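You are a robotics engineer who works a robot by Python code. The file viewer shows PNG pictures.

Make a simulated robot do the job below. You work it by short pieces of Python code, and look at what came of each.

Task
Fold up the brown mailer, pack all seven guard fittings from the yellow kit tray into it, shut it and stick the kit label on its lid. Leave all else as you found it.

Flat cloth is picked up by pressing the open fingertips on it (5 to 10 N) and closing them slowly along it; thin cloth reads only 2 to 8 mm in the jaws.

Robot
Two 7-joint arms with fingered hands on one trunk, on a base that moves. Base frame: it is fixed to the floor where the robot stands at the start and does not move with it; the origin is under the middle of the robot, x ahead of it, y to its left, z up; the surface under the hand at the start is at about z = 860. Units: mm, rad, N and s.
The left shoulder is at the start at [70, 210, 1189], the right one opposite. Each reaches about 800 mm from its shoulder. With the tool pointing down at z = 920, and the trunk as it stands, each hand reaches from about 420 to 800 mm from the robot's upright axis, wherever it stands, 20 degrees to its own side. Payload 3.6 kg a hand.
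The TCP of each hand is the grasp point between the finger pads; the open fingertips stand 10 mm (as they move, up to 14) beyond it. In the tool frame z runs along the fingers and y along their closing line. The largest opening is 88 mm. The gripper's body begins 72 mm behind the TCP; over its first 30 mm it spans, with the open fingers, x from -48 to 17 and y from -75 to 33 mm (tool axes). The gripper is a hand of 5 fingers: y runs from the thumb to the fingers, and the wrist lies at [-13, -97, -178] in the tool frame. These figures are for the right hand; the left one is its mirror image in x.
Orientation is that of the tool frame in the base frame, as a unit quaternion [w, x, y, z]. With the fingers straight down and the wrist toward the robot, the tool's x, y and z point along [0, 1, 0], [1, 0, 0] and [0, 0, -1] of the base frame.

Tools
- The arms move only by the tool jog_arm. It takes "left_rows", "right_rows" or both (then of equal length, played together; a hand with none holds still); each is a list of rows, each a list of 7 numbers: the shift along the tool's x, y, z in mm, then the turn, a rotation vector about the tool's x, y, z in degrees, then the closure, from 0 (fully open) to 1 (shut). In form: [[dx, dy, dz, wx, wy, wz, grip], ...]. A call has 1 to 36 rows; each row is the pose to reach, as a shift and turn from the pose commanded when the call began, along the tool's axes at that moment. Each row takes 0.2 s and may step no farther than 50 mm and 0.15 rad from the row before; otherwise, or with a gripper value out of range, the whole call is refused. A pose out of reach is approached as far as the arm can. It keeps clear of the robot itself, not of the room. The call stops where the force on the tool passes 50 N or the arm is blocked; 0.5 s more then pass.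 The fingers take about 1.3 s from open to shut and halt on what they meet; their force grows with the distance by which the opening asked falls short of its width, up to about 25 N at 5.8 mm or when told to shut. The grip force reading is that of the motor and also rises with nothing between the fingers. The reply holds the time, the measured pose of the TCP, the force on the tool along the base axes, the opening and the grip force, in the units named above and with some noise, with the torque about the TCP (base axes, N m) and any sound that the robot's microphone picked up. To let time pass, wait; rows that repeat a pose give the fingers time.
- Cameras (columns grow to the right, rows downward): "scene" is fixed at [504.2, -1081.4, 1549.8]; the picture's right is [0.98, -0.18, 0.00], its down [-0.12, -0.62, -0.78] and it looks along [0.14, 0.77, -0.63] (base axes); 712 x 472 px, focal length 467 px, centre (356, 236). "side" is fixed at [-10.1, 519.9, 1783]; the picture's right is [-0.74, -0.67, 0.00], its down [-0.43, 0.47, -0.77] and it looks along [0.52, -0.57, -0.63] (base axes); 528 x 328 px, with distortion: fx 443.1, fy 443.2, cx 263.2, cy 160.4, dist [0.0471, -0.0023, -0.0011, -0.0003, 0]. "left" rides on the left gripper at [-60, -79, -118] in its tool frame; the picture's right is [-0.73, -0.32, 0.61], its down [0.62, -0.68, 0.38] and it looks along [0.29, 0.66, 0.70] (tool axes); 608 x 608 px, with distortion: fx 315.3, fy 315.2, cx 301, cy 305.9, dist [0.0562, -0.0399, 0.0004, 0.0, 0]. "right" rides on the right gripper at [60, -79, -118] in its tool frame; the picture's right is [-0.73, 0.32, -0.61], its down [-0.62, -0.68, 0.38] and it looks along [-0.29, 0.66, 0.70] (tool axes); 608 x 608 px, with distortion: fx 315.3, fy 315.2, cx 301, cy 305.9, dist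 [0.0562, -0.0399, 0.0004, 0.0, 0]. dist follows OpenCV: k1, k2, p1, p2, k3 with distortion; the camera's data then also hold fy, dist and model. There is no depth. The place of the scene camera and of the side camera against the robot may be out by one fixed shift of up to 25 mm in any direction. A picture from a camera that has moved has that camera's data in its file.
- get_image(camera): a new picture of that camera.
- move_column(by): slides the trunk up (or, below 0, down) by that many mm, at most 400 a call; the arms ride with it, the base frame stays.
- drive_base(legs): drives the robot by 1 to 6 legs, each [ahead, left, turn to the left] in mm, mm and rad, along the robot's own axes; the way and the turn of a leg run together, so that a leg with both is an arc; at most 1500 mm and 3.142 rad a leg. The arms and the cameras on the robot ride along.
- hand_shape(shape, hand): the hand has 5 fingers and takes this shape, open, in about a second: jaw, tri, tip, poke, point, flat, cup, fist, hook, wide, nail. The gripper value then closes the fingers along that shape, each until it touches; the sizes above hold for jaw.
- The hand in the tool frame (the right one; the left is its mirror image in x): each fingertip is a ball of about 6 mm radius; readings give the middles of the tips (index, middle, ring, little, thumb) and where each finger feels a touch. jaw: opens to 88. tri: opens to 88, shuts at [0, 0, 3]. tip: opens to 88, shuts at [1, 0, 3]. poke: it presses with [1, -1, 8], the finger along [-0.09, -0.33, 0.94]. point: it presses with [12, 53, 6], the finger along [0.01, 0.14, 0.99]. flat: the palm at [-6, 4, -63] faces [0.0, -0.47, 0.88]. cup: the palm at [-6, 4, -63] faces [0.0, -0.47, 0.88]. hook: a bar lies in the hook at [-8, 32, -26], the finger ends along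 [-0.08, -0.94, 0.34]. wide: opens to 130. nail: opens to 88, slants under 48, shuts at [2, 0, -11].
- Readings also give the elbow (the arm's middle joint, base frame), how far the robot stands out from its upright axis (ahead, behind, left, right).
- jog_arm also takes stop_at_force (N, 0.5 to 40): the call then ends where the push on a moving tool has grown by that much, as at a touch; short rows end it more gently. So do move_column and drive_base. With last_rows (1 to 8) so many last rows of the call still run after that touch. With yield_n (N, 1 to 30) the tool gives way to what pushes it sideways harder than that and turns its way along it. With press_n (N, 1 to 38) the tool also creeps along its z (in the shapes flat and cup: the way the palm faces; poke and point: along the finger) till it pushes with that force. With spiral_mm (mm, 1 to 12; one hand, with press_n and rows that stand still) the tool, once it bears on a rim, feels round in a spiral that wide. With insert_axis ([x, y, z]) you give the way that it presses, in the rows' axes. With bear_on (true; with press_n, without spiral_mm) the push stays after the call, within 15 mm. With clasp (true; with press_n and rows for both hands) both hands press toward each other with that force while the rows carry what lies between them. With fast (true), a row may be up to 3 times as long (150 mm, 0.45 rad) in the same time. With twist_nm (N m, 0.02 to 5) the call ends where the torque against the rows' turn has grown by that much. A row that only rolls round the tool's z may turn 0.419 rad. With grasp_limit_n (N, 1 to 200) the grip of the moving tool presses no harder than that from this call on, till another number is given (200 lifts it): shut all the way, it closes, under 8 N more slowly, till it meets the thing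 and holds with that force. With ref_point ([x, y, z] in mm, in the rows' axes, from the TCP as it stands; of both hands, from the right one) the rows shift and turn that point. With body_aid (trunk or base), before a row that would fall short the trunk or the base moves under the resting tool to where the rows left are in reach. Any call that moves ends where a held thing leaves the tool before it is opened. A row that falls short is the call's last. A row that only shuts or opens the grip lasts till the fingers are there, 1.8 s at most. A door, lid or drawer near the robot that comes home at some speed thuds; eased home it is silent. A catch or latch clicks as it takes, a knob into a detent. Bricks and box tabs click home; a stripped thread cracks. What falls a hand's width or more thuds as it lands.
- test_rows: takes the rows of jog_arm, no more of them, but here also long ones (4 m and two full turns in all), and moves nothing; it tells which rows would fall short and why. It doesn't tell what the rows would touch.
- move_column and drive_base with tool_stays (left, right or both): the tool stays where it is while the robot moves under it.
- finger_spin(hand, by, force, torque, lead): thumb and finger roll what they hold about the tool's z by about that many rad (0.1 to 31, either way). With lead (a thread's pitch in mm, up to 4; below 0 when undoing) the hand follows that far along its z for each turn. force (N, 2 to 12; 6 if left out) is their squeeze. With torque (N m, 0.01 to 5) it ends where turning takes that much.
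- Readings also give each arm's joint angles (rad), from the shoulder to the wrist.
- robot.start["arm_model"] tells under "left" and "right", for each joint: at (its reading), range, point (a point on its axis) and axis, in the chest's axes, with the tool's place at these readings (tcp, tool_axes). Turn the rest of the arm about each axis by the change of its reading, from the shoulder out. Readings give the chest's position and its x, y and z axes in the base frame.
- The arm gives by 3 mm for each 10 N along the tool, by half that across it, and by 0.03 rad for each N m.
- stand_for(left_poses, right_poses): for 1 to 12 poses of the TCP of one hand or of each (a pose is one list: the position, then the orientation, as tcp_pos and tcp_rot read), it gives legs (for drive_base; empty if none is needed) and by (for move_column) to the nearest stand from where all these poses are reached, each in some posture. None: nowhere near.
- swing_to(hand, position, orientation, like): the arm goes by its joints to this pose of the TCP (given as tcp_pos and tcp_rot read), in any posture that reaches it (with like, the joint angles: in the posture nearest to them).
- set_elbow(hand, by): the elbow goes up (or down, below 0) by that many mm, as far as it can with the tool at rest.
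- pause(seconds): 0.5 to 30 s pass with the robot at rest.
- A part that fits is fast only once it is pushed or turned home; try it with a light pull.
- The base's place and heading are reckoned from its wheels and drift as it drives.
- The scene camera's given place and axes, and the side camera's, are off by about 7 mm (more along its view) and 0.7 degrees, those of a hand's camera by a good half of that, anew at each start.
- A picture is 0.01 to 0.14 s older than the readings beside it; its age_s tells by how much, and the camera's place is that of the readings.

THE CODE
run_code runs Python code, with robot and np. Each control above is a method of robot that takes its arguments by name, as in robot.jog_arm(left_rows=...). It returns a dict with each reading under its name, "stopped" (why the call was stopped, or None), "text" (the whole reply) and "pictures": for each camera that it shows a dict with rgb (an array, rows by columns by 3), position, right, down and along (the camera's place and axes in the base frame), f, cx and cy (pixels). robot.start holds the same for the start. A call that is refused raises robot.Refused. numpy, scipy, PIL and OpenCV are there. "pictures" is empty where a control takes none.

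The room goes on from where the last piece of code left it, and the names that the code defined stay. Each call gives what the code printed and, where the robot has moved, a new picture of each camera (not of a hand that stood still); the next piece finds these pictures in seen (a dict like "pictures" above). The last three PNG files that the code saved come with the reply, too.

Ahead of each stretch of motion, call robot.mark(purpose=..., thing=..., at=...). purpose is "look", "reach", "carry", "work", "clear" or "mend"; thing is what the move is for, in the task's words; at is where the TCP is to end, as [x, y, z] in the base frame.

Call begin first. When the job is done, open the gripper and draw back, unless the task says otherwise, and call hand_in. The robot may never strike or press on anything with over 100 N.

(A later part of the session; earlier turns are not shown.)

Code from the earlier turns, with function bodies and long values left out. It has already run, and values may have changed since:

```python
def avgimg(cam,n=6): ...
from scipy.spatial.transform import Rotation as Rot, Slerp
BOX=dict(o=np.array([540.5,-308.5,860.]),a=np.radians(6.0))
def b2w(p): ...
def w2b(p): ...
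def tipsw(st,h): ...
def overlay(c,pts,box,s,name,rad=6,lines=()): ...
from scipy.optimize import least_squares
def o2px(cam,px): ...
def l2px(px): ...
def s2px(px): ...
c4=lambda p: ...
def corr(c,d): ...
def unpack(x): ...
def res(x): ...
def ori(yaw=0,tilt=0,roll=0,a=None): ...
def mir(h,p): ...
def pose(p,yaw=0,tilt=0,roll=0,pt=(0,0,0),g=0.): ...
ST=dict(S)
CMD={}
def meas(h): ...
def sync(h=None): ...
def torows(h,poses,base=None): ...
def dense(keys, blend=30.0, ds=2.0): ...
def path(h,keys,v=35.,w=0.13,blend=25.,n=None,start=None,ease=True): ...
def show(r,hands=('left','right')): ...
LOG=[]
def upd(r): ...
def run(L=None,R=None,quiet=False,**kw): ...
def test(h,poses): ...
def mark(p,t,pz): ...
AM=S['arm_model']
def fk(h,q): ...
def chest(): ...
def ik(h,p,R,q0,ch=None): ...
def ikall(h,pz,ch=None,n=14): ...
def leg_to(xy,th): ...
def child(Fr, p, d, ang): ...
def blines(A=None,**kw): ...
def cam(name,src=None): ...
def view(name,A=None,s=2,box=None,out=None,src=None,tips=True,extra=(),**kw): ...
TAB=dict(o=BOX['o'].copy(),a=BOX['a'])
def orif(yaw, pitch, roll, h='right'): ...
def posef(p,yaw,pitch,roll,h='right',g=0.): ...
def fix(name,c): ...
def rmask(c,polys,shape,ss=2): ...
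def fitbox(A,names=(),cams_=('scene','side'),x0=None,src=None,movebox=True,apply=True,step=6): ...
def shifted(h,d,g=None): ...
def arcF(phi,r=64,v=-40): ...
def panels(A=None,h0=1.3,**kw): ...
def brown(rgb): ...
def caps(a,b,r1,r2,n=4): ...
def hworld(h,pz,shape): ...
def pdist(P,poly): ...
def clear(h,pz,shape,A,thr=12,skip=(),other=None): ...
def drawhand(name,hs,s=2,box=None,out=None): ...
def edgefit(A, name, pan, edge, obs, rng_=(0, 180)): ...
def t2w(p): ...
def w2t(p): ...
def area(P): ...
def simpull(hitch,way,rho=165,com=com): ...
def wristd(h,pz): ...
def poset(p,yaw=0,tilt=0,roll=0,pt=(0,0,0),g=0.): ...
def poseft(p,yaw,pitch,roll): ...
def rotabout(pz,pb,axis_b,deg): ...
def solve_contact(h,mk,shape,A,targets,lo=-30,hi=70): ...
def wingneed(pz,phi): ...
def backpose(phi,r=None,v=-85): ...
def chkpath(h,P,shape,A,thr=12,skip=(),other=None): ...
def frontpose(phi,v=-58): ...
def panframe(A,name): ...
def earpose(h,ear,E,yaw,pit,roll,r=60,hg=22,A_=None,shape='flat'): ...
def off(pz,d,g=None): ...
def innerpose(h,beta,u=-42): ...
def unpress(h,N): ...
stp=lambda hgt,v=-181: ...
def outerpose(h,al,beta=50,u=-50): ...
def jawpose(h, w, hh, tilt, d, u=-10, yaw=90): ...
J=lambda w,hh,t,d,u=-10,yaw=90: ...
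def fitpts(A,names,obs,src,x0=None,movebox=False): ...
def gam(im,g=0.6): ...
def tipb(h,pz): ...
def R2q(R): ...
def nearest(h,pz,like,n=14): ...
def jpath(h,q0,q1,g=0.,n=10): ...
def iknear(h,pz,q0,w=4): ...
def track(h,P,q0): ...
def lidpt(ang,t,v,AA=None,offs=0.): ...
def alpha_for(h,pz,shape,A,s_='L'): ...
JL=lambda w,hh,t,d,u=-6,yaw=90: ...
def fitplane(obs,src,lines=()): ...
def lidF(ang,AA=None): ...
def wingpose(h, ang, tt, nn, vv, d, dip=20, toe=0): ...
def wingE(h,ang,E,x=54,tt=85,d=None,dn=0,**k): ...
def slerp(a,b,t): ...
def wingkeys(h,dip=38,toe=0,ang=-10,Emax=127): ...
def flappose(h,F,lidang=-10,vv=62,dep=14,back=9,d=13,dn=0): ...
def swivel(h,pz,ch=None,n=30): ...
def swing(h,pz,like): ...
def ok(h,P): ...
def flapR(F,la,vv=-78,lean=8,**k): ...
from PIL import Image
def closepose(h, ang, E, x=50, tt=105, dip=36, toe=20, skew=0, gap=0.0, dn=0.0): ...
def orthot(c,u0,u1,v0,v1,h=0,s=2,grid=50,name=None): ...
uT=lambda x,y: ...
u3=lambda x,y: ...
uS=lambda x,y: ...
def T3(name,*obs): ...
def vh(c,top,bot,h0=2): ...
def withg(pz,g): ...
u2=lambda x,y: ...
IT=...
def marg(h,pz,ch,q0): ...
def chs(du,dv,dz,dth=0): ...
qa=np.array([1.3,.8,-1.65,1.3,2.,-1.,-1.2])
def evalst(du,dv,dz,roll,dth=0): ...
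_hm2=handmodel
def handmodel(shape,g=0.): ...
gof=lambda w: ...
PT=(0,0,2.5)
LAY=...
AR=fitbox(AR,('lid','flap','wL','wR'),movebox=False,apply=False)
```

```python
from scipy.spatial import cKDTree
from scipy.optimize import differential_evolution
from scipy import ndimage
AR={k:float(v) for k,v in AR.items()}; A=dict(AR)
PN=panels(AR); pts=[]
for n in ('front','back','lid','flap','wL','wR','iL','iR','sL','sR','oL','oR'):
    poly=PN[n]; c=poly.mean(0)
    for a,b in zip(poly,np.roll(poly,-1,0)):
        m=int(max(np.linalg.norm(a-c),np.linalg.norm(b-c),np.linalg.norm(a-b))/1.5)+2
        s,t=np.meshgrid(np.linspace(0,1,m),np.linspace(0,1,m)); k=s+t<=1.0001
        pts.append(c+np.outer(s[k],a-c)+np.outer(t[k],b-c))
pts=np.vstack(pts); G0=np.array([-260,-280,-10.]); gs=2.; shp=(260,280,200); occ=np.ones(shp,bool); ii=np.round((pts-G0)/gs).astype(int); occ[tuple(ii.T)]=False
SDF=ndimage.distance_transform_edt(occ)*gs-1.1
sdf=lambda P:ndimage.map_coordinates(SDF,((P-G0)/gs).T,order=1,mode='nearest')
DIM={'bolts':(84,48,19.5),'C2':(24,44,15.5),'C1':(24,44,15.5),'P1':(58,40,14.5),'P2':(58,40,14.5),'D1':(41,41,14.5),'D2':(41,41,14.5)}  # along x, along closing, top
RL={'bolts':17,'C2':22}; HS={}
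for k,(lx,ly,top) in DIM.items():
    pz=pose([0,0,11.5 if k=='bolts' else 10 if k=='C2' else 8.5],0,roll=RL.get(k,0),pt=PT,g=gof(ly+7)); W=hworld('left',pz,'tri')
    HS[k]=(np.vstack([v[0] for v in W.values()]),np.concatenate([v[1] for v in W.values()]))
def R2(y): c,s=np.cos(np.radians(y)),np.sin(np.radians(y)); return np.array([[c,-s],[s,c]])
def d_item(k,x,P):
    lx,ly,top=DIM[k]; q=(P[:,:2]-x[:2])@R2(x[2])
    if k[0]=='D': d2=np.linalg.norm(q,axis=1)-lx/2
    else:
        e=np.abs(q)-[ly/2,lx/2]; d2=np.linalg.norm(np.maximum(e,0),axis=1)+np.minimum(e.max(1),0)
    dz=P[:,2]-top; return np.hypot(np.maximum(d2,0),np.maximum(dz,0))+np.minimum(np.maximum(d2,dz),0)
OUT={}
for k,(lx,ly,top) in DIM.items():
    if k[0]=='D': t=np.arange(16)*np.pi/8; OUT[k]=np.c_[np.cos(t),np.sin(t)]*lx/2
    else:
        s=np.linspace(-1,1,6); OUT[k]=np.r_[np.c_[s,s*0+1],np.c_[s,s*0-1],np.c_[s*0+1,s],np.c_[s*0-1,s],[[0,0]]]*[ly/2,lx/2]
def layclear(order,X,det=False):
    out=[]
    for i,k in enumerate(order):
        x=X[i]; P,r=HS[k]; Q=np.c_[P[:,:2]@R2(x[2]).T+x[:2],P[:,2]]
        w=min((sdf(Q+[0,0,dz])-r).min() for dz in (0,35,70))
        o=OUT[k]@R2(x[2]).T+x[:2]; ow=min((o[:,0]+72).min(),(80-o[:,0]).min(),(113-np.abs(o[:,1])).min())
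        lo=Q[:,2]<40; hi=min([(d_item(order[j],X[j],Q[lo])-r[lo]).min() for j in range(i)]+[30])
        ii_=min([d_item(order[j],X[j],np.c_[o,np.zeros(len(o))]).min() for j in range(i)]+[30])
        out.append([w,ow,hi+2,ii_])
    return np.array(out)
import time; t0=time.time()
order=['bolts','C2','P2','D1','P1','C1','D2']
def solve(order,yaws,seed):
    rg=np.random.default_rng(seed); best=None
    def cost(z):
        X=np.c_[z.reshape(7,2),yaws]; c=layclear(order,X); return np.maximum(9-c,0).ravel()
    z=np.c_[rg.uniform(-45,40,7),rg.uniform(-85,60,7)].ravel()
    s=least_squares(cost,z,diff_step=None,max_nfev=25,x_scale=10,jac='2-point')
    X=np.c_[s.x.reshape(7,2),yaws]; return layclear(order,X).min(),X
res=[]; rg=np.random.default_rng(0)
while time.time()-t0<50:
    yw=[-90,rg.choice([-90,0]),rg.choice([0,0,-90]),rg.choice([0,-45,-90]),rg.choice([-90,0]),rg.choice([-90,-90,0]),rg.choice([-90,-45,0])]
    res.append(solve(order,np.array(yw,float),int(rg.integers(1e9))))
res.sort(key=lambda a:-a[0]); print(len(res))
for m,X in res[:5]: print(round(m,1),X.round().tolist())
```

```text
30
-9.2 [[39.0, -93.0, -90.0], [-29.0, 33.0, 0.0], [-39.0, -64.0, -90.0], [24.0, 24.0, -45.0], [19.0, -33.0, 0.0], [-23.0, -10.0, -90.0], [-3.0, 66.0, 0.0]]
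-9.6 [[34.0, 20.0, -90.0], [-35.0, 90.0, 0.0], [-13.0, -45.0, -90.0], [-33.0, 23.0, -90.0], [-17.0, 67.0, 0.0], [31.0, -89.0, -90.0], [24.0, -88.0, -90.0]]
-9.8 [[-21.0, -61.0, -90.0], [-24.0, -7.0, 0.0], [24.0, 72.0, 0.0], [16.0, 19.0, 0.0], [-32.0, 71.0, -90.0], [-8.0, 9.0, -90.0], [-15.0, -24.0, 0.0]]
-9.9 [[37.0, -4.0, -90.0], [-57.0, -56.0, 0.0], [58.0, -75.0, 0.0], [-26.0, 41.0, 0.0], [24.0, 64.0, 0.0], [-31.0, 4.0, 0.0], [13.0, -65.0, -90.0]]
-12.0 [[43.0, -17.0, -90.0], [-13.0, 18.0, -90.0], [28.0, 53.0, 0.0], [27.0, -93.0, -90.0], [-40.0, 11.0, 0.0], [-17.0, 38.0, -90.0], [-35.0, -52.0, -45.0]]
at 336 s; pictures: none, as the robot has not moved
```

```python
t0=time.time()
FE={}
UU,VV=np.meshgrid(np.arange(-64,70,3.),np.arange(-104,105,3.)); UV=np.c_[UU.ravel(),VV.ravel()]
for k in ('bolts','C2','C1','P1','D1'):
    P,r=HS[k]; L=[]
    for y in ((-90,-60,-45,-30,0) if k[0]=='D' else (-90,0)):
        Q=np.c_[P[:,:2]@R2(y).T,P[:,2]]; o=OUT[k]@R2(y).T
        ok_=(UV[:,0]+o[:,0].min()>-69)&(UV[:,0]+o[:,0].max()<75)&(np.abs(UV[:,1])+np.abs(o[:,1]).max()<110); U=UV[ok_]
        w=np.min([(sdf((Q[None]+np.c_[U,np.full(len(U),dz)][:,None]).reshape(-1,3)).reshape(len(U),-1)-r).min(1) for dz in (0,20,40,60,80)],0)
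        g=w>=6.5; L.append(np.c_[U[g],np.full(g.sum(),y)])
        if g.any(): print(k,y,g.sum(),U[g].min(0),U[g].max(0))
    FE[k]=np.vstack(L)
FE['P2']=FE['P1']; FE['D2']=FE['D1']
LO={k:(HS[k][0][HS[k][0][:,2]<34],HS[k][1][HS[k][0][:,2]<34]) for k in HS}
def prep(k):
    F=FE[k]; c,s=np.cos(np.radians(F[:,2]))[:,None],np.sin(np.radians(F[:,2]))[:,None]
    P,r=LO[k]; o=OUT[k]
    H=np.stack([c*P[:,0]-s*P[:,1]+F[:,:1],s*P[:,0]+c*P[:,1]+F[:,1:2],np.tile(P[:,2],(len(F),1))],-1)
    O=np.stack([c*o[:,0]-s*o[:,1]+F[:,:1],s*o[:,0]+c*o[:,1]+F[:,1:2],np.zeros((len(F),len(o)))],-1)
    return H,r,O
PRE={k:prep(k) for k in FE}
def margin_vs(k,idx,j,xj):
    H,r,O=PRE[k]; H=H[idx]; O=O[idx]
    return np.minimum((d_item(j,xj,H.reshape(-1,3)).reshape(len(idx),-1)-r).min(1)+2,d_item(j,xj,O.reshape(-1,3)).reshape(len(idx),-1).min(1))
def attempt(order,thr,rg):
    av={k:np.arange(len(FE[k])) for k in order}; X=[]
    for i,k in enumerate(order):
        if not len(av[k]): return i,X
        F=FE[k][av[k]]; a=rg.uniform(0,2*np.pi); sc=F[:,0]*np.cos(a)+F[:,1]*np.sin(a)+rg.normal(0,2,len(F))+rg.uniform(-.3,.3)*F[:,2]
        x=F[np.argmax(sc)]; X.append(x)
        for k2 in order[i+1:]:
            av[k2]=av[k2][margin_vs(k2,av[k2],k,x)>=thr]
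            if not len(av[k2]): return i,X
    return 7,X
rg=np.random.default_rng(1); sol=[]; n=0
while time.time()-t0<100:
    od=['bolts']+list(rg.permutation(['C2','P2','D1','P1','C1','D2'])); n+=1
    i,X=attempt(od,5,rg)
    if i==7: sol.append((od,np.array(X)))
print(n,len(sol))
for od,X in sol[:12]: print([(str(k),)+tuple(int(a) for a in x) for k,x in zip(od,X)])
```

```text
bolts -90 840 [-25. -59.] [32. 64.]
bolts 0 765 [-25. -65.] [23. 67.]
C2 -90 562 [-28. -59.] [47. 64.]
C2 0 309 [-25. -62.] [23. 82.]
C1 -90 931 [-55. -59.] [29. 64.]
C1 0 901 [-25. -92.] [23. 64.]
P1 -90 702 [-37. -62.] [29. 64.]
P1 0 882 [-28. -80.] [23. 64.]
D1 -90 831 [-46. -62.] [29. 64.]
D1 -60 1012 [-43. -65.] [20. 70.]
D1 -45 1008 [-37. -71.] [23. 70.]
D1 -30 980 [-31. -77.] [26. 67.]
D1 0 936 [-28. -89.] [23. 64.]
645 25
[('bolts', 32, 61, -90), ('D1', -37, 64, -90), ('C2', 47, -5, -90), ('C1', -55, 7, -90), ('P1', -7, -5, -90), ('P2', 26, -62, -90), ('D2', -43, -62, -90)]
[('bolts', 20, 67, 0), ('D2', -46, -62, -90), ('P2', -37, 1, -90), ('C2', 47, -17, -90), ('C1', 11, -17, -90), ('P1', 23, -74, 0), ('D1', -43, 67, -60)]
[('bolts', 5, 67, 0), ('P1', 23, -77, 0), ('C2', 47, 13, -90), ('P2', -13, -11, 0), ('D2', -37, -71, -45), ('D1', -46, 61, -90), ('C1', -55, 1, -90)]
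[('bolts', -22, 64, -90), ('D2', -43, 1, -60), ('P2', -37, -59, -90), ('D1', 23, -89, 0), ('P1', 23, -29, 0), ('C2', 47, 64, -90), ('C1', 23, 22, 0)]
[('bolts', 32, 64, -90), ('C2', -28, 64, -90), ('D1', 23, 13, 0), ('P2', -34, 1, -90), ('D2', 23, -86, 0), ('C1', 23, -29, 0), ('P1', -34, -59, -90)]
[('bolts', 23, 67, 0), ('P1', -16, -80, 0), ('C1', -55, -59, -90), ('D2', 26, -41, -30), ('P2', -37, 64, -90), ('C2', 23, 7, 0), ('D1', -31, 7, -60)]
[('bolts', 20, -65, 0), ('C2', -25, -59, -90), ('D1', 20, 70, -60), ('P2', -37, 64, -90), ('P1', 23, 13, 0), ('D2', -40, 7, -60), ('C1', -55, -59, -90)]
[('bolts', 29, -59, -90), ('C1', 23, -14, 0), ('D1', 20, 70, -60), ('C2', 20, 16, 0), ('P1', -37, -8, -90), ('P2', -37, 61, -90), ('D2', -43, -65, -60)]
[('bolts', 23, 67, 0), ('D1', -46, -62, -90), ('C2', 14, -62, 0), ('C1', 17, -92, 0), ('P1', -37, 64, -90), ('P2', 23, -14, 0), ('D2', -37, 10, -45)]
[('bolts', 23, 61, 0), ('C1', -55, -59, -90), ('D1', 23, -89, 0), ('P2', -37, 64, -90), ('C2', -19, -59, -90), ('D2', -31, 16, -30), ('P1', 20, -17, 0)]
[('bolts', 23, 67, 0), ('P2', -37, -62, -90), ('P1', 26, -62, -90), ('D1', -37, 70, -60), ('C2', 23, 7, 0), ('C1', 23, -23, 0), ('D2', -34, 1, -60)]
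[('bolts', 32, -59, -90), ('P1', 23, 4, 0), ('P2', -31, -8, -90), ('C1', -55, 61, -90), ('C2', -25, 61, -90), ('D2', -40, -65, -60), ('D1', 26, 64, -30)]
at 336 s; pictures: none, as the robot has not moved
```

```python
t0=time.time()
GY={'bolts':-97,'C2':-91,'P2':20,'D1':-15,'C1':-85,'P1':-61,'D2':-70}
def turn(od,X):
    s=0; y=-97
    for k,x in zip(od,X): s+=abs(GY[k]-y)+abs(x[2]-GY[k]); y=x[2]
    return s
def refine(od,X):
    def cost(z): 
        c=layclear(od,np.c_[z.reshape(7,2),X[:,2]]); return (np.maximum(10-c,0)**2).ravel()
    s=least_squares(cost,X[:,:2].ravel(),max_nfev=20,x_scale=3,diff_step=1e-2*np.ones(14)); X2=np.c_[s.x.reshape(7,2),X[:,2]]
    return layclear(od,X2).min(),X2
while time.time()-t0<70:
    od=['bolts']+list(rg.permutation(['C2','P2','D1','P1','C1','D2']))
    i,X=attempt(od,5,rg)
    if i==7: sol.append((od,np.array(X)))
sol.sort(key=lambda s:turn(*s)); out=[]
for od,X in sol[:14]:
    m,X2=refine(od,X); out.append((m,od,X2)); print(round(m,1),turn(od,X),[(str(k),)+tuple(int(round(a)) for a in x) for k,x in zip(od,X2)])
```

```text
6.6 329.0 [('bolts', 30, -58, -90), ('P1', 23, 3, 0), ('P2', -34, -7, -90), ('C1', -53, 64, -90), ('C2', -22, 63, -90), ('D2', -43, -66, -60), ('D1', 26, 65, -30)]
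7.2 389.0 [('bolts', 30, -59, -90), ('C1', -52, 58, -90), ('P1', 22, 3, 0), ('P2', -34, -7, -90), ('D2', -43, -66, -60), ('D1', 25, 66, -30), ('C2', -19, 62, -90)]
6.2 449.0 [('bolts', 26, -60, -90), ('P2', 20, 64, 0), ('C2', -21, 63, -90), ('C1', -53, 64, -90), ('P1', 20, 0, 0), ('D1', -44, -59, -90), ('D2', -40, 6, -60)]
6.4 449.0 [('bolts', 20, 64, 0), ('P2', 21, -13, 0), ('C1', -51, -59, -90), ('D2', -42, 63, -90), ('P1', 22, -77, 0), ('D1', -41, 6, -60), ('C2', -19, -59, -90)]
6.0 459.0 [('bolts', -21, 63, -90), ('P2', -28, 1, 0), ('D2', 14, -85, 0), ('D1', -42, -63, -60), ('P1', 28, -8, -90), ('C2', 43, 64, -90), ('C1', 22, -47, 0)]
6.7 487.0 [('bolts', 30, 64, -90), ('D1', -40, 64, -90), ('C2', 46, -5, -90), ('C1', -52, 3, -90), ('P1', -3, -2, -90), ('P2', 24, -62, -90), ('D2', -43, -61, -90)]
5.3 499.0 [('bolts', 32, 65, -90), ('P2', 23, -77, 0), ('P1', -34, -62, -90), ('C1', -53, 9, -90), ('C2', 23, 22, 0), ('D2', 26, -17, -30), ('D1', -39, 58, -60)]
5.6 511.0 [('bolts', 21, 63, 0), ('P1', 22, -77, 0), ('D1', -32, 51, -90), ('D2', -42, 3, -60), ('C2', -20, -61, -90), ('C1', -52, -61, -90), ('P2', 22, -13, 0)]
6.5 549.0 [('bolts', 23, 62, 0), ('P2', -36, 64, -90), ('C1', -51, 2, -90), ('P1', 4, -18, 0), ('C2', 44, -26, -90), ('D2', -42, -61, -90), ('D1', 24, -76, -30)]
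6.5 561.0 [('bolts', 23, 62, 0), ('C1', -51, -59, -90), ('D1', 22, -83, 0), ('P2', -36, 62, -90), ('C2', -19, -59, -90), ('D2', -30, 13, -30), ('P1', 21, -17, 0)]
6.2 567.0 [('bolts', 32, -49, -90), ('P1', -35, 63, -90), ('P2', -36, 2, -90), ('C2', -29, -60, -90), ('D1', 26, 14, -30), ('D2', 23, 70, -45), ('C1', 13, -93, 0)]
5.9 569.0 [('bolts', 23, 65, 0), ('D2', -43, -62, -90), ('P2', -36, 4, -90), ('C2', 45, -20, -90), ('C1', 13, -20, -90), ('P1', 22, -77, 0), ('D1', -42, 69, -60)]
6.7 569.0 [('bolts', -22, 64, -90), ('D2', -44, -2, -90), ('P1', 23, -76, 0), ('C2', 39, 64, -90), ('D1', 2, 12, -30), ('P2', -34, -62, -90), ('C1', 23, -27, 0)]
6.2 571.0 [('bolts', 31, 64, -90), ('C2', -27, -61, 0), ('D1', 19, -86, 0), ('D2', -43, 59, -60), ('P1', 23, -30, 0), ('C1', 23, 19, 0), ('P2', -35, 0, -90)]
at 336 s; pictures: none, as the robot has not moved
```

```python
B={'bolts':(30,-59,-90),'C1':(-52,58,-90),'P2':(22,3,0),'P1':(-34,-7,-90),'D2':(-43,-66,-60),'D1':(25,66,-30),'C2':(-19,62,-90)}
for od in (['bolts','D1','P2','P1','D2','C1','C2'],['bolts','C1','D1','P2','P1','D2','C2'],['bolts','D2','D1','P2','P1','C1','C2'],['bolts','C1','D2','D1','P2','P1','C2'],['bolts','D1','P2','C1','P1','D2','C2'],['bolts','D1','P2','D2','C1','C2','P1']):
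    m,X2=refine(od,np.array([B[k] for k in od],float)); print(round(m,1),turn(od,X2),[(k,)+tuple(int(round(a)) for a in x) for k,x in zip(od,X2)])
g0=gof(56)
gb=poset([47.1,485.3,14],-97.1,roll=17,pt=PT,g=g0)
K=[withg(poset([47.1,485.3,60],-97.1,roll=13,pt=PT),g0),off(gb,[0,0,19])]
P=path('left',K,v=20,w=.1); print(len(P),ok('left',P+[gb]),np.array(track('left',P+[gb],np.array(ST['left_joint angles']))).round(2)[-1])
```

```text
7.3 319.0 [('bolts', 30, -59, -90), ('D1', 24, 65, -30), ('P2', 22, 4, 0), ('P1', -34, -7, -90), ('D2', -43, -66, -60), ('C1', -51, 64, -90), ('C2', -18, 63, -90)]
7.2 329.0 [('bolts', 30, -58, -90), ('C1', -51, 58, -90), ('D1', 25, 66, -30), ('P2', 22, 3, 0), ('P1', -34, -7, -90), ('D2', -43, -66, -60), ('C2', -19, 63, -90)]
5.3 269.0 [('bolts', 29, -57, -90), ('D2', -43, -67, -60), ('D1', 24, 65, -30), ('P2', 23, 5, 0), ('P1', -34, -4, -90), ('C1', -51, 65, -90), ('C2', -18, 64, -90)]
5.9 269.0 [('bolts', 29, -55, -90), ('C1', -51, 59, -90), ('D2', -43, -67, -60), ('D1', 24, 65, -30), ('P2', 23, 7, 0), ('P1', -34, -3, -90), ('C2', -17, 65, -90)]
7.2 377.0 [('bolts', 30, -58, -90), ('D1', 25, 66, -30), ('P2', 22, 3, 0), ('C1', -51, 58, -90), ('P1', -34, -7, -90), ('D2', -43, -66, -60), ('C2', -19, 63, -90)]
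7.0 337.0 [('bolts', 29, -54, -90), ('D1', 24, 65, -30), ('P2', 23, 7, 0), ('D2', -42, -66, -60), ('C1', -51, 62, -90), ('C2', -18, 62, -90), ('P1', -34, 0, -90)]
5 True [ 1.03  0.84 -1.51  0.89  2.32 -1.02 -2.17]
at 338 s; pictures: scene, side
```

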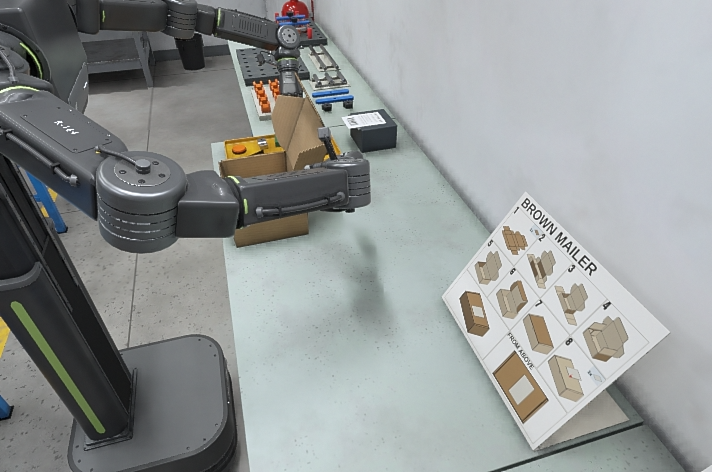

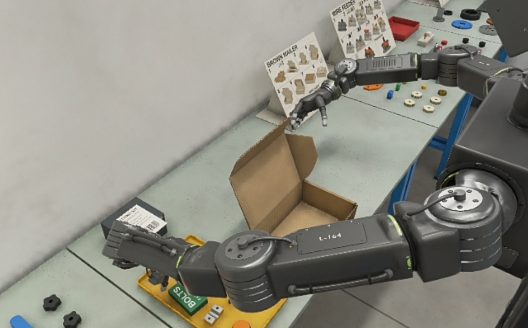

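```python
LAY={'bolts':(30,-59,-90),'D1':(24,65,-30),'P2':(22,4,0),'P1':(-34,-7,-90),'D2':(-43,-66,-60),'C1':(-51,64,-90),'C2':(-18,63,-90)}
mark('reach','box of bolts',gb)
r=run(L=P); print(w2t(tipsw(ST,'left')).round(1))
def itemlines(k,p,yaw,h0=3.5,fr=t2w):
    lx,ly,top=DIM[k]
    if k[0]=='D': t=np.linspace(0,2*np.pi,17); o=np.c_[np.cos(t),np.sin(t)]*lx/2
    else: o=np.array([[1,1],[1,-1],[-1,-1],[-1,1],[1,1]])*[ly/2,lx/2]
    o=o@R2(yaw).T+np.array(p[:2]); return [fr(np.c_[o,np.full(len(o),h)]) for h in (h0,h0+top-2.5)]
def look(ks,box=(160,200,520,560),s=2.5):
    c=cam('left',{'left':avgimg('left',3)}); overlay(c,tipsw(ST,'left')[[0,1,4]],box,s,'a.png',lines=sum([itemlines(k,*IT[k]) for k in ks],[])); return c
c=look(['bolts','C1','D1'])
```

```text
t 340.9 stopped: None
left tcp [127.66 312.08  35.3 ] err [ 0.29  0.27 -0.09] 0.5 F [-0.19  0.13 -0.1 ] w 53.4 gf 0.1 elb [-158.  409.  342.] q [ 1.08  0.89 -1.54  0.97  2.31 -1.02 -2.12]
  > left joints allow a turn about the tool's z of: [1.396, -1.745]
[[ 36.7 453.1  29.9]
 [ 49.7 450.6  34. ]
 [ 54.2 490.6  86.9]
 [ 62.2 490.6  94.1]
 [ 51.9 519.8  33.8]]
at 341 s; pictures: scene, left, side, a.png
```

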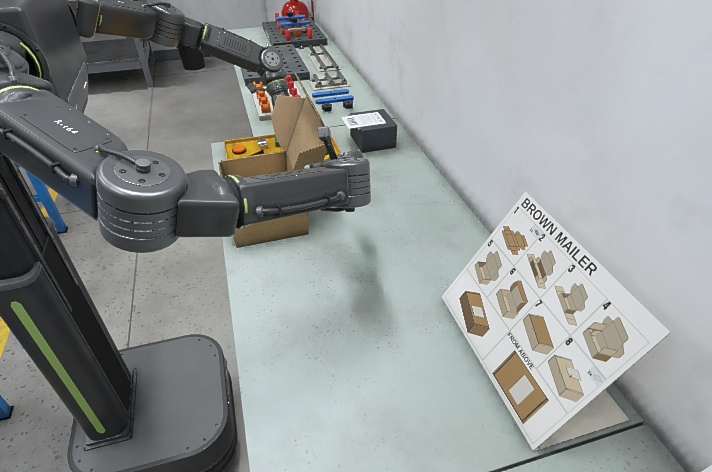

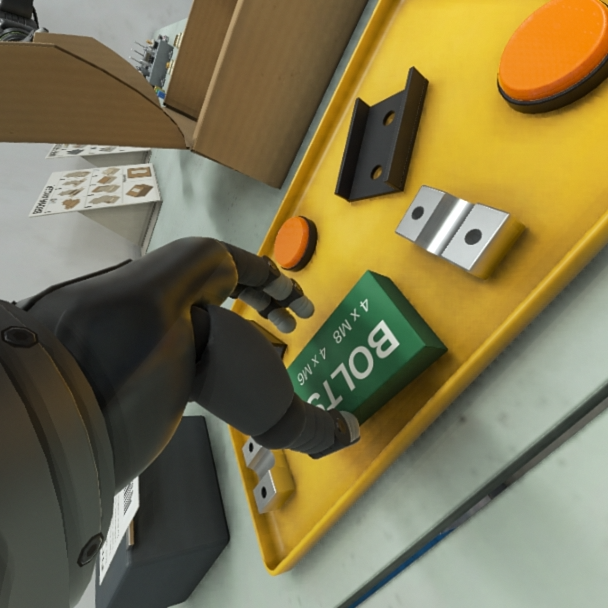

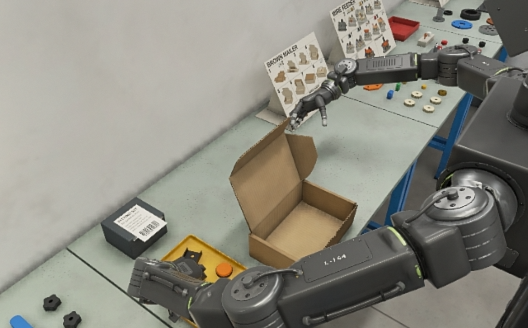

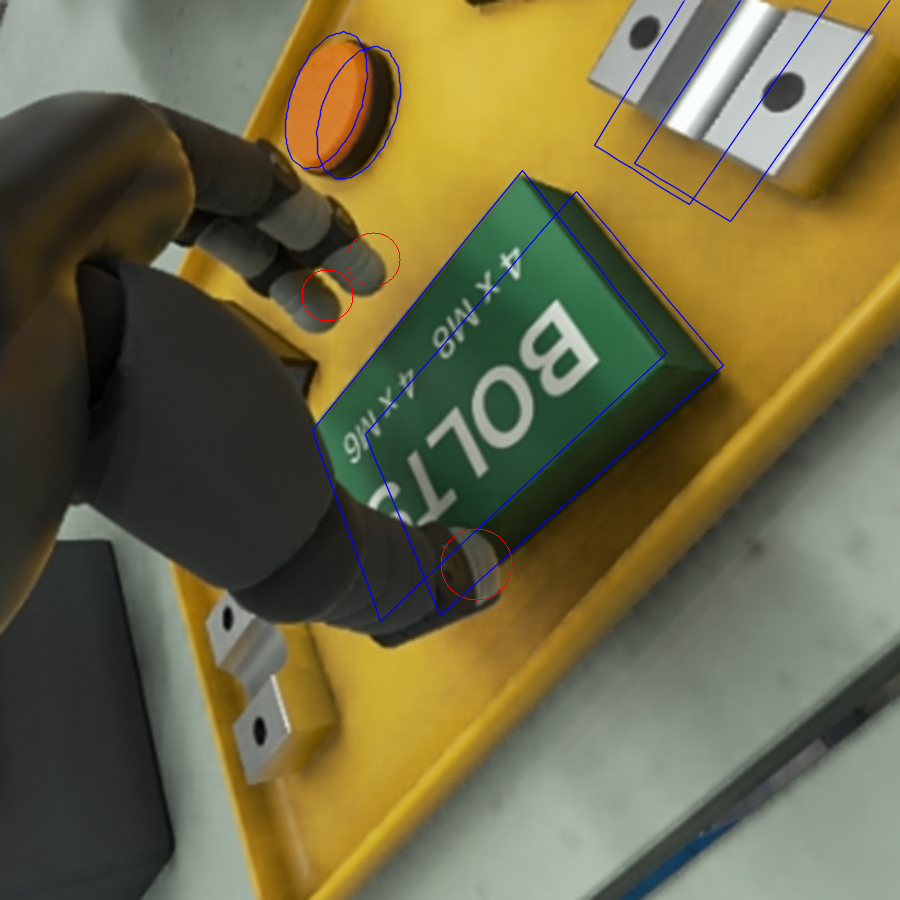

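```python
IT['C1']=([-32,484.8,10],-85.5); IT['D1']=([28.2,380,9.5],-10); IT['D2']=([-103,475.5,9.5],-70)
r=run(L=[off(gb,[0,0,10]),gb],stop_at_force=6)
if not r['stopped']:
    r=run(L=[withg(gb,1.)],grasp_limit_n=15); print(w2t(tipsw(ST,'left')).round(1))
def sdfclear(P,shape='tri',k=None,w=None):
    out=[]
    for pz in P:
        W=hworld('left',(pz[0],pz[1],gof(w) if w else pz[2]),shape); best=min((float((sdf(v[0])-v[1]).min()),n) for n,v in W.items()); out.append((round(best[0]),best[1]))
    return out
def carrypath(k,roll=0,hp=9.,hc=122,ux=-15,v=40,via=None):
    p0=w2b(CMD['left'][0]+CMD['left'][1]@PT); u,vv,y=LAY[k]; y0=IT[k][1]-np.degrees(BOX['a']-TAB['a'])
    Y=lambda t:y0+(y-y0)*t
    K=[pose(p0+[0,0,30],y0,roll=roll,pt=PT,g=1),pose([p0[0]*.55+ux*.45,max(p0[1]-25,195) if p0[1]>215 else p0[1],hc-12],Y(.3),roll=roll,pt=PT,g=1),pose([ux,135,hc],Y(.6),roll=roll,pt=PT,g=1),
       pose([u*.8+ux*.2,vv+12,hc-5],Y(.97),roll=roll,pt=PT,g=1),pose([u,vv,70],y,roll=roll,pt=PT,g=1),pose([u,vv,hp+8],y,roll=roll,pt=PT,g=1)]
    return path('left',K,v=v,w=.12,blend=35),pose([u,vv,hp],y,roll=roll,pt=PT,g=1)
P,pl=carrypath('bolts',17,hp=12.8,ux=0); print(len(P),ok('left',P+[pl])); print(sdfclear(P,w=48)); print([w2b(p[0]).round().tolist() for p in P])
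```

```text
t 342.2 stopped: None
left tcp [128.85 311.93  15.7 ] err [ 1.48  0.12 -0.69] 0.5 F [0.13 0.19 0.  ] w 53.4 gf 0.0 elb [-156.  397.  329.] q [ 1.04  0.84 -1.52  0.89  2.32 -1.02 -2.17]
  > left joints allow a turn about the tool's z of: [1.396, -1.745]
t 343.6 stopped: None
left tcp [128.84 311.83  15.9 ] err [ 1.46  0.02 -0.49] 0.5 F [-0.62 -0.12  2.4 ] w 42.6 gf 15.2 elb [-155.  399.  328.] q [ 1.04  0.84 -1.52  0.89  2.32 -1.02 -2.17]
  > left_mean force: [-0.3, -0.09, 1.36]
  > left_touch: [[-7.9, 25.2, 3.6], [6.9, 24.7, 2.2], -, -, [0.5, -25.5, 2.0]]
  > right_mean force: [0.03, -0.11, -0.2]
  > left joints allow a turn about the tool's z of: [1.396, -1.745]
[[ 38.2 458.5  11. ]
 [ 51.  455.5  14.9]
 [ 54.4 490.   70.5]
 [ 60.7 490.6  78.3]
 [ 51.9 513.6  14.3]]
15 True
[(86, 'wrist'), (87, 'wrist'), (97, 'wrist'), (69, 'middle'), (37, 'middle'), (17, 'ring'), (11, 'little'), (32, 'little'), (35, 'thumb'), (59, 'thumb'), (62, 'little'), (54, 'little'), (21, 'middle'), (10, 'middle'), (10, 'middle')]
[[125.0, 311.0, 39.0], [105.0, 302.0, 72.0], [80.0, 290.0, 99.0], [58.0, 262.0, 114.0], [42.0, 227.0, 117.0], [25.0, 191.0, 120.0], [9.0, 156.0, 123.0], [3.0, 117.0, 124.0], [7.0, 78.0, 123.0], [12.0, 40.0, 122.0], [17.0, 1.0, 121.0], [22.0, -37.0, 114.0], [28.0, -56.0, 82.0], [29.0, -59.0, 43.0], [29.0, -59.0, 23.0]]
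at 344 s; pictures: scene, left, side
```

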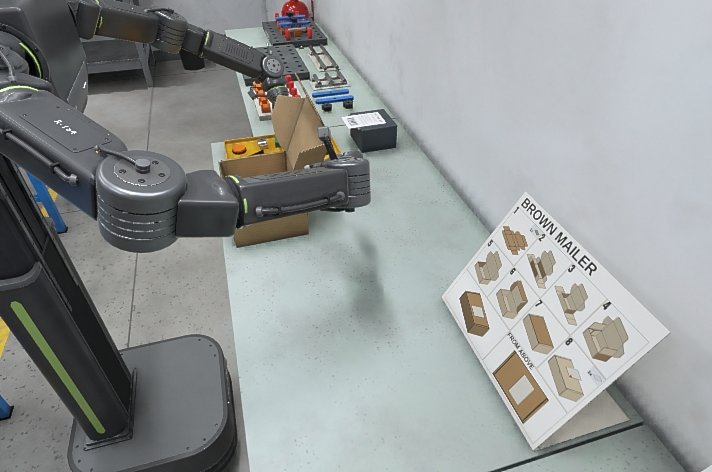

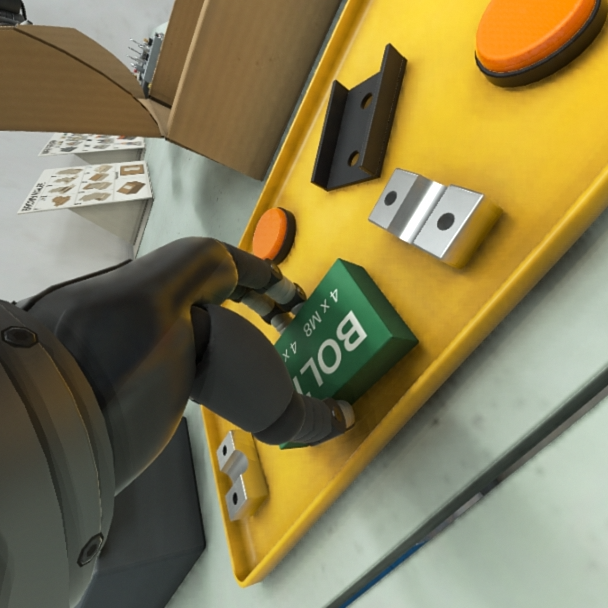

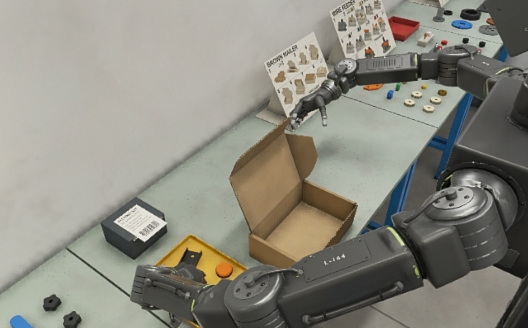

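```python
def carrypath(k,roll=0,hp=9.,hc=122,ux=-18,v=38,f=.35):
    p0=w2b(CMD['left'][0]+CMD['left'][1]@PT); u,vv,y=LAY[k]; y0=IT[k][1]-np.degrees(BOX['a']-TAB['a'])
    Y=lambda t:y0+(y-y0)*t
    K=[pose(p0+[0,0,32],y0,roll=roll,pt=PT,g=1),pose([p0[0]*f+ux*(1-f),max(p0[1]-45,205) if p0[1]>205 else p0[1],hc-10],Y(.3),roll=roll,pt=PT,g=1),pose([ux,140,hc],Y(.6),roll=roll,pt=PT,g=1),
       pose([u*.85+ux*.15,vv+10,hc-5],Y(.97),roll=roll,pt=PT,g=1),pose([u,vv,75],y,roll=roll,pt=PT,g=1),pose([u,vv,hp+10],y,roll=roll,pt=PT,g=1)]
    return path('left',K,v=v,w=.12,blend=35),pose([u,vv,hp],y,roll=roll,pt=PT,g=1)
P,pl=carrypath('bolts',17,hp=12.8); cl=sdfclear(P,w=48); print(len(P),cl)
if ok('left',P+[pl]) and min(c[0] for c in cl)>=8:
    mark('carry','box of bolts',pl)
    r=run(L=P)
    if not r['stopped']:
        r=run(L=[off(pl,[0,0,5]),pl,off(pl,[0,0,-3]),off(pl,[0,0,-5])],stop_at_force=3)
```

```text
16 [(86, 'wrist'), (86, 'wrist'), (93, 'wrist'), (82, 'middle'), (62, 'middle'), (40, 'little'), (25, 'little'), (31, 'index'), (33, 'thumb'), (40, 'thumb'), (67, 'thumb'), (65, 'little'), (51, 'index'), (20, 'middle'), (10, 'middle'), (10, 'middle')]
t 347.5 stopped: None
left tcp [ 29.25 -59.06  27.1 ] err [-0.02 -0.06  1.91] 0.6 F [ 0.28  0.57 -1.9 ] w 42.0 gf 15.0 elb [-99. 298. 305.] q [ 1.08  0.45 -1.73  1.67  0.93 -0.57 -0.24]
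  > left_touch: [[-7.3, 24.7, 3.0], [6.9, 24.8, 3.1], -, -, [-0.8, -25.2, 3.5]]
  > left joints allow a turn about the tool's z of: [3.142, -1.92]
t 348.9 stopped: stopped in row 4 (left hand): the force on the tool changed by as much as was asked; the commanded pose now lies on the row's line, as far along as the tool got
left tcp [ 30.01 -58.65  15.8 ] err [0. 0. 0.] 0.0 F [-0.42 -0.15  0.6 ] w 41.9 gf 14.8 elb [-102.  294.  297.] q [ 1.07  0.44 -1.74  1.63  0.93 -0.56 -0.25]
  > left_touch: [[-7.0, 25.0, 2.8], [8.4, 24.1, 2.9], -, -, [-1.3, -24.8, 3.2]]
  > left joints allow a turn about the tool's z of: [3.142, -1.92]
  > stopped in row 4 (left hand): the force on the tool changed by as much as was asked; the commanded pose now lies on the row's line, as far along as the tool got
at 349 s; pictures: scene, left, side
```

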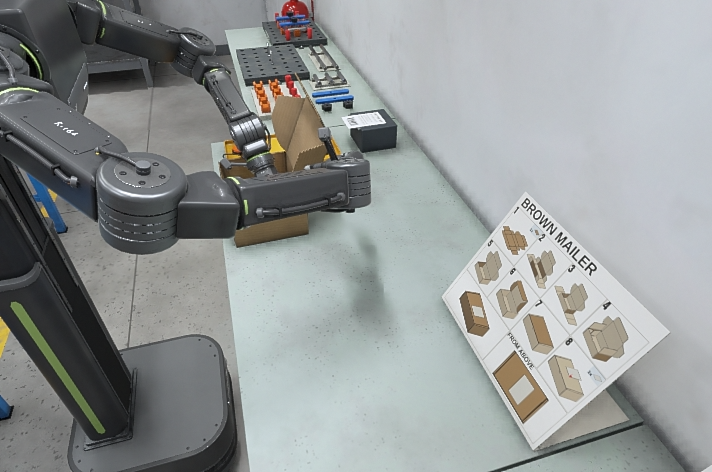

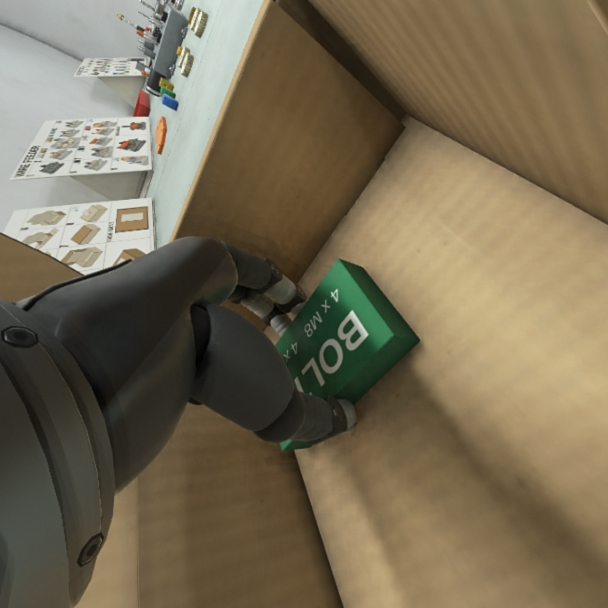

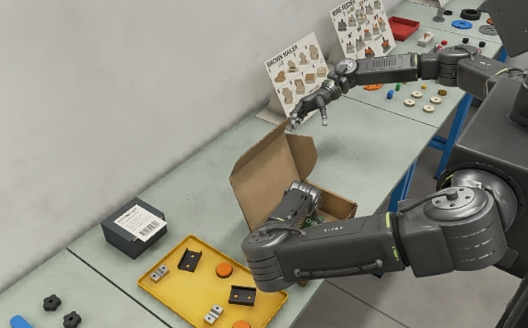

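```python
def reachpath(k,wrel,roll0=0,roll=0,hg=10.5,wo=None,hc=112,ux=-18,v=40,hov=14,f=.35):
    p0=w2b(CMD['left'][0]+CMD['left'][1]@PT); R0_=CMD['left'][1]; (u,vv,_),y=IT[k]; g=gof(wo or DIM[k][1]+10); gr=gof(wrel)
    G=poset([u,vv,hg],y,roll=roll,pt=PT,g=g); pg=w2b(t2w([u,vv,hg]))
    sl=lambda t:R0_@Rot.from_rotvec(t*Rot.from_matrix(R0_.T@G[1]).as_rotvec()).as_matrix()
    mk=lambda p,t,gg:(b2w(p)-sl(t)@PT,sl(t),gg)
    K=[mk(p0+[0,0,55],0,gr),mk([p0[0]*.85+ux*.15,min(p0[1]+10,110),hc-6],.05,gr),mk([ux,140,hc],.45,g),
       mk([pg[0]*f+ux*(1-f),max(pg[1]-45,205),hc-12],.8,g),mk(pg+[0,0,42],1,g),mk(pg+[0,0,hov],1,g)]
    st=(CMD['left'][0],CMD['left'][1],gr)
    return st,path('left',K,v=v,w=.125,blend=35,start=st),G
def goreach(k,name,prev,st,P,G):
    mark('clear',prev,P[2]); r=run(L=[st],quiet=True)
    mark('reach',name,G); r=run(L=P); return r
st,P,G=reachpath('D1',54,roll0=17); cl=sdfclear(P); print(len(P),cl)
if ok('left',P+[G]) and min(c[0] for c in cl)>=7:
    r=goreach('D1','reflector','box of bolts',st,P,G); c=look(['D1','P2','P1'])
```

```text
15 [(9, 'middle'), (18, 'middle'), (50, 'little'), (58, 'little'), (49, 'thumb'), (24, 'thumb'), (26, 'thumb'), (21, 'index'), (15, 'middle'), (13, 'middle'), (20, 'index'), (34, 'palm'), (47, 'palm'), (25, 'cam'), (25, 'cam')]
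t 354.9 stopped: None
left tcp [105.01 206.53  27.4 ] err [-2.37 -0.21  0.4 ] 0.3 F [ 0.1  -0.01 -0.3 ] w 52.6 gf 0.0 elb [-196.  420.  314.] q [ 0.84  0.94 -1.36  1.71  0.55 -0.77  0.93]
  > left joints allow a turn about the tool's z of: [0.349, -0.873]
at 355 s; pictures: scene, left, side, a.png
```

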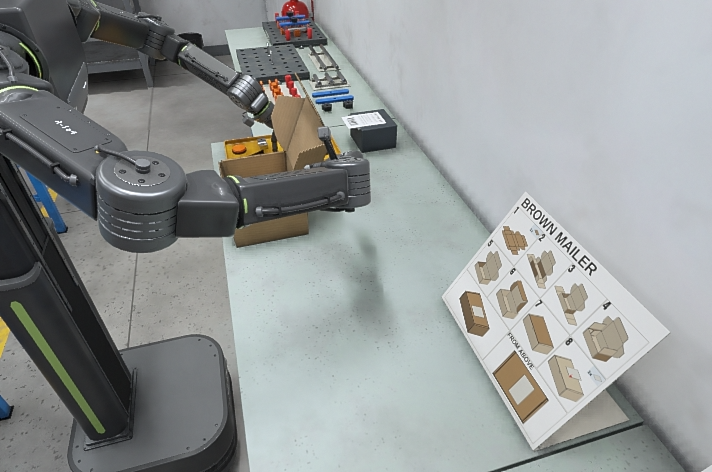

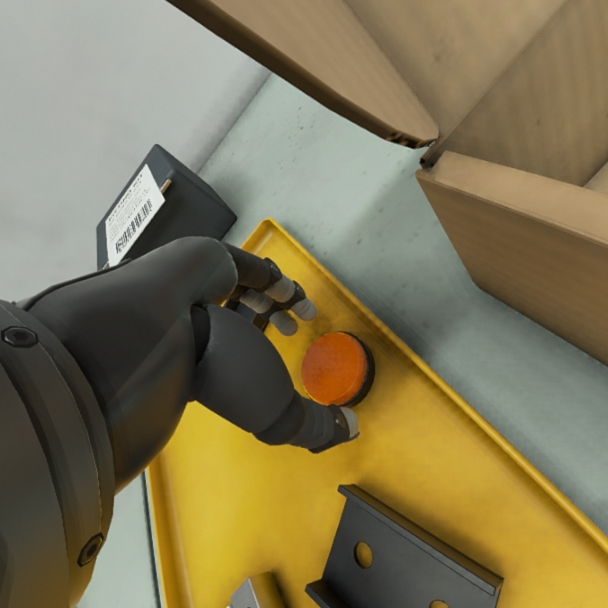

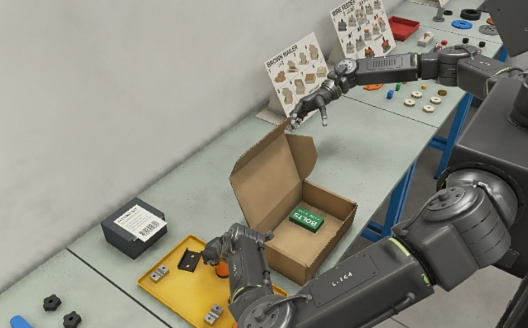

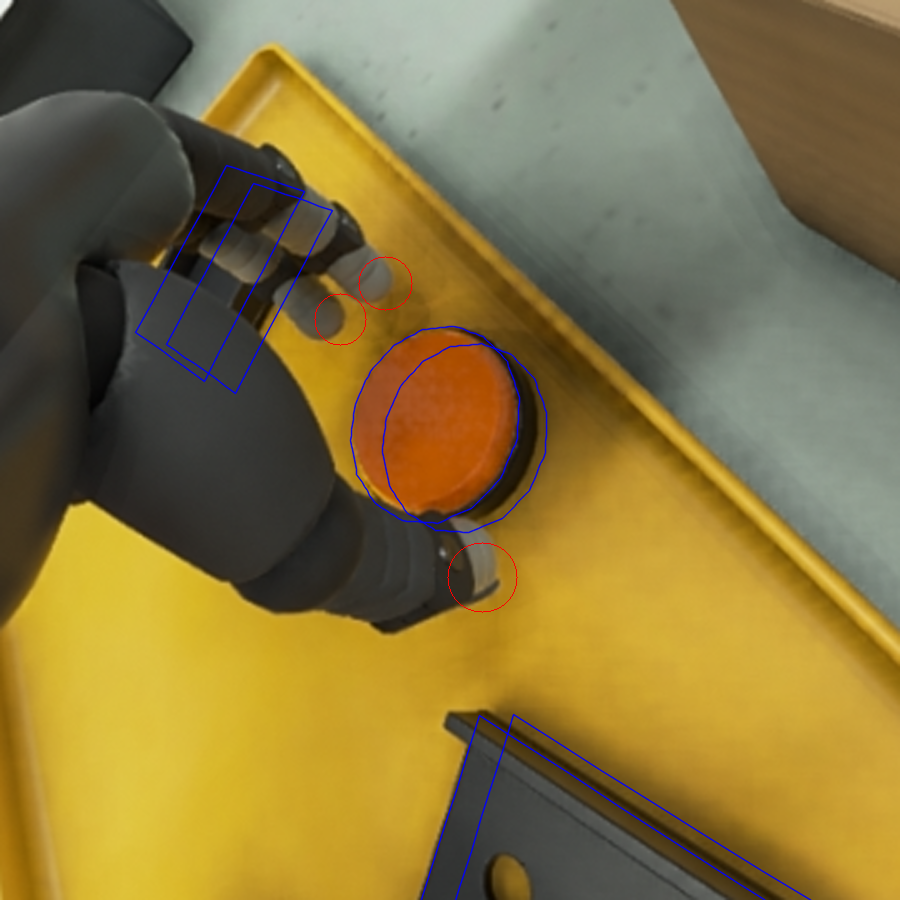

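```python
def grasp(G,lim=12):
    h0=(CMD['left'][0]-G[0])[2]
    r=run(L=[off(G,[0,0,h0*.55]),off(G,[0,0,h0*.15]),G],stop_at_force=5,quiet=True)
    if r['stopped']:
        show(r,['left']); 
        if (CMD['left'][0]-G[0])[2]>4: return False
        G=(CMD['left'][0]+[0,0,.8],G[1],G[2])
    r=run(L=[withg(G,1.)],grasp_limit_n=lim); print(w2t(tipsw(ST,'left'))[[0,1,4]].round(1)); return True
def carry(k,name,roll=0,**kw):
    hp=w2b(meas('left')[0]+meas('left')[1]@PT)[2]-0.5
    P,pl=carrypath(k,roll,hp=hp,**kw); cl=sdfclear(P,w=DIM[k][1]); print(len(P),cl)
    if not(ok('left',P+[pl]) and min(c[0] for c in cl)>=7): print('NOT RUN'); return None
    mark('carry',name,pl); r=run(L=P)
    if not r['stopped']: r=run(L=[off(pl,[0,0,5]),off(pl,[0,0,1]),off(pl,[0,0,-2]),off(pl,[0,0,-4])],stop_at_force=2.5)
    return r
G=off(G,[0,0,.5])
if grasp(G) and 28<ST['left_width']<44: r=carry('D1','reflector',f=.4)
```

```text
t 357.6 stopped: None
left tcp [108.33 206.5   14.  ] err [ 0.95 -0.25  0.5 ] 0.3 F [-0.73 -0.21  0.6 ] w 35.0 gf 12.1 elb [-194.  418.  303.] q [ 0.82  0.91 -1.37  1.67  0.53 -0.74  0.93]
  > left_mean force: [0.22, -0.11, 1.54]
  > left_touch: [[-6.5, 18.0, 3.0], [6.2, 16.8, 2.8], -, -, [-1.1, -24.1, 3.7]]
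  > right_mean force: [0.18, 0.09, -0.09]
  > left joints allow a turn about the tool's z of: [0.349, -0.873]
[[ 49.5 367.9  10.9]
 [ 51.3 384.1  11.7]
 [  2.2 384.1  11.5]]
11 [(25, 'cam'), (48, 'cam'), (43, 'palm'), (29, 'index'), (10, 'index'), (14, 'middle'), (11, 'palm'), (24, 'little'), (20, 'middle'), (12, 'middle'), (11, 'middle')]
t 359.2 stopped: stopped in row 6 (left hand): the held thing left the tool; the commanded pose is now the measured one
left tcp [ 29.47 190.44 106.5 ] err [0. 0. 0.] 0.0 F [-0.19  0.13  0.  ] w 9.2 gf 0.2 elb [-234.  462.  353.] q [ 0.87  1.16 -1.34  2.16  0.58 -0.93  0.94]
  > left joints allow a turn about the tool's z of: [3.491, -0.524]
  > stopped in row 6 (left hand): the held thing left the tool; the commanded pose is now the measured one
at 359 s; pictures: scene, left, side
```

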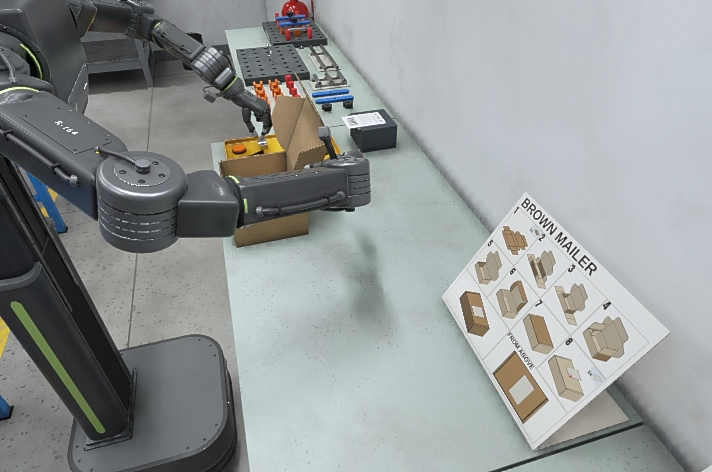

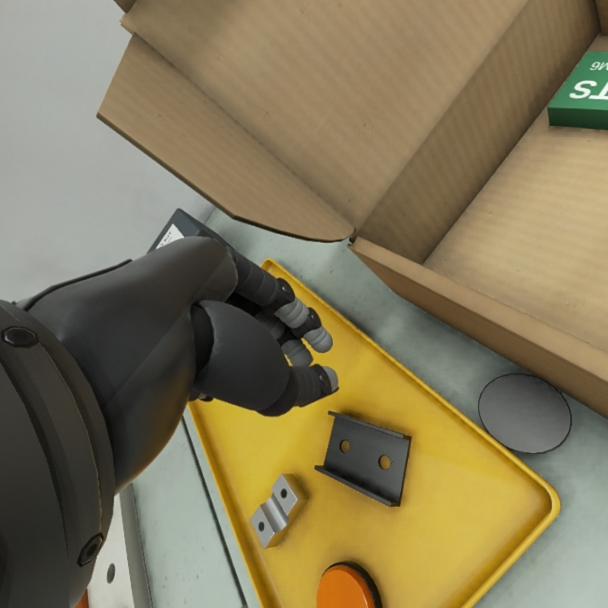

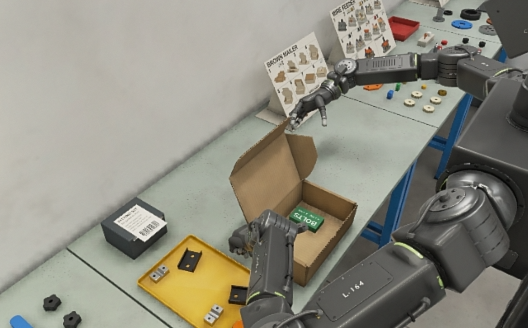

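```python
import time; time.sleep(1.5)
S={k:avgimg(k,3) for k in ['left','right','side','scene']}
Image.fromarray(S['left']['rgb']).resize((1216,1216),Image.LANCZOS).save('a.png')
Image.fromarray(S['right']['rgb']).resize((1216,1216),Image.LANCZOS).save('b.png')
Image.fromarray(S['scene']['rgb']).resize((1424,944),Image.LANCZOS).save('c.png')
print(LOG[-1]['text'])
```

```text
time_s: 359.2
left_tcp_pos: [449.7, 57.4, 966.5]
left_tcp_rot: [0.002, 0.767, 0.642, 0.003]
left_contact_force: [-0.2, 0.1, 0.0]
left_torque: [-0.03, 0.0, -0.01]
left_width: 9.2
left_grasp_force: 0.2
left_shape: tri
left_fingertips: [[-7.6, 11.2, 4.3], [6.5, 9.9, 3.0], [20.8, -6.2, -46.8], [30.7, -7.5, -52.5], [0.0, -13.2, 3.6]]
left_joint angles: [0.874, 1.161, -1.342, 2.162, 0.583, -0.93, 0.942]
left_elbow: [153.6, 292.1, 1213.1]
right_tcp_pos: [590.0, -315.3, 1080.9]
right_tcp_rot: [-0.499, 0.441, 0.715, 0.213]
right_contact_force: [-0.4, -0.4, -0.5]
right_torque: [-0.03, 0.02, -0.02]
right_width: 74.7
right_grasp_force: 0.2
right_shape: jaw
right_fingertips: [[5.2, 42.8, 4.6], [-9.6, 43.3, 3.4], [-23.3, 43.3, 0.2], [-35.5, 42.0, -12.9], [0.2, -44.5, 2.6]]
right_joint angles: [1.187, 0.934, -1.436, 1.307, 2.609, -0.937, -0.138]
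right_elbow: [337.5, -611.9, 1227.0]
left joints allow a turn about the tool's z of: [3.491, -0.524]
trunk travel left (down, up): [-838.0, 102.0]
robot x, y, heading: [25.4, -206.8, 0.12]
stands out: [620.0, 267.0, 549.0, 505.0]
chest position: [27.2, -207.0, 1300.8]
chest axes: [[0.993, 0.1179, -0.0031], [-0.1179, 0.993, -0.0002], [0.0031, 0.0006, 1.0]]
stopped in row 6 (left hand): the held thing left the tool; the commanded pose is now the measured one
at 359 s; pictures: a.png, b.png, c.png
```

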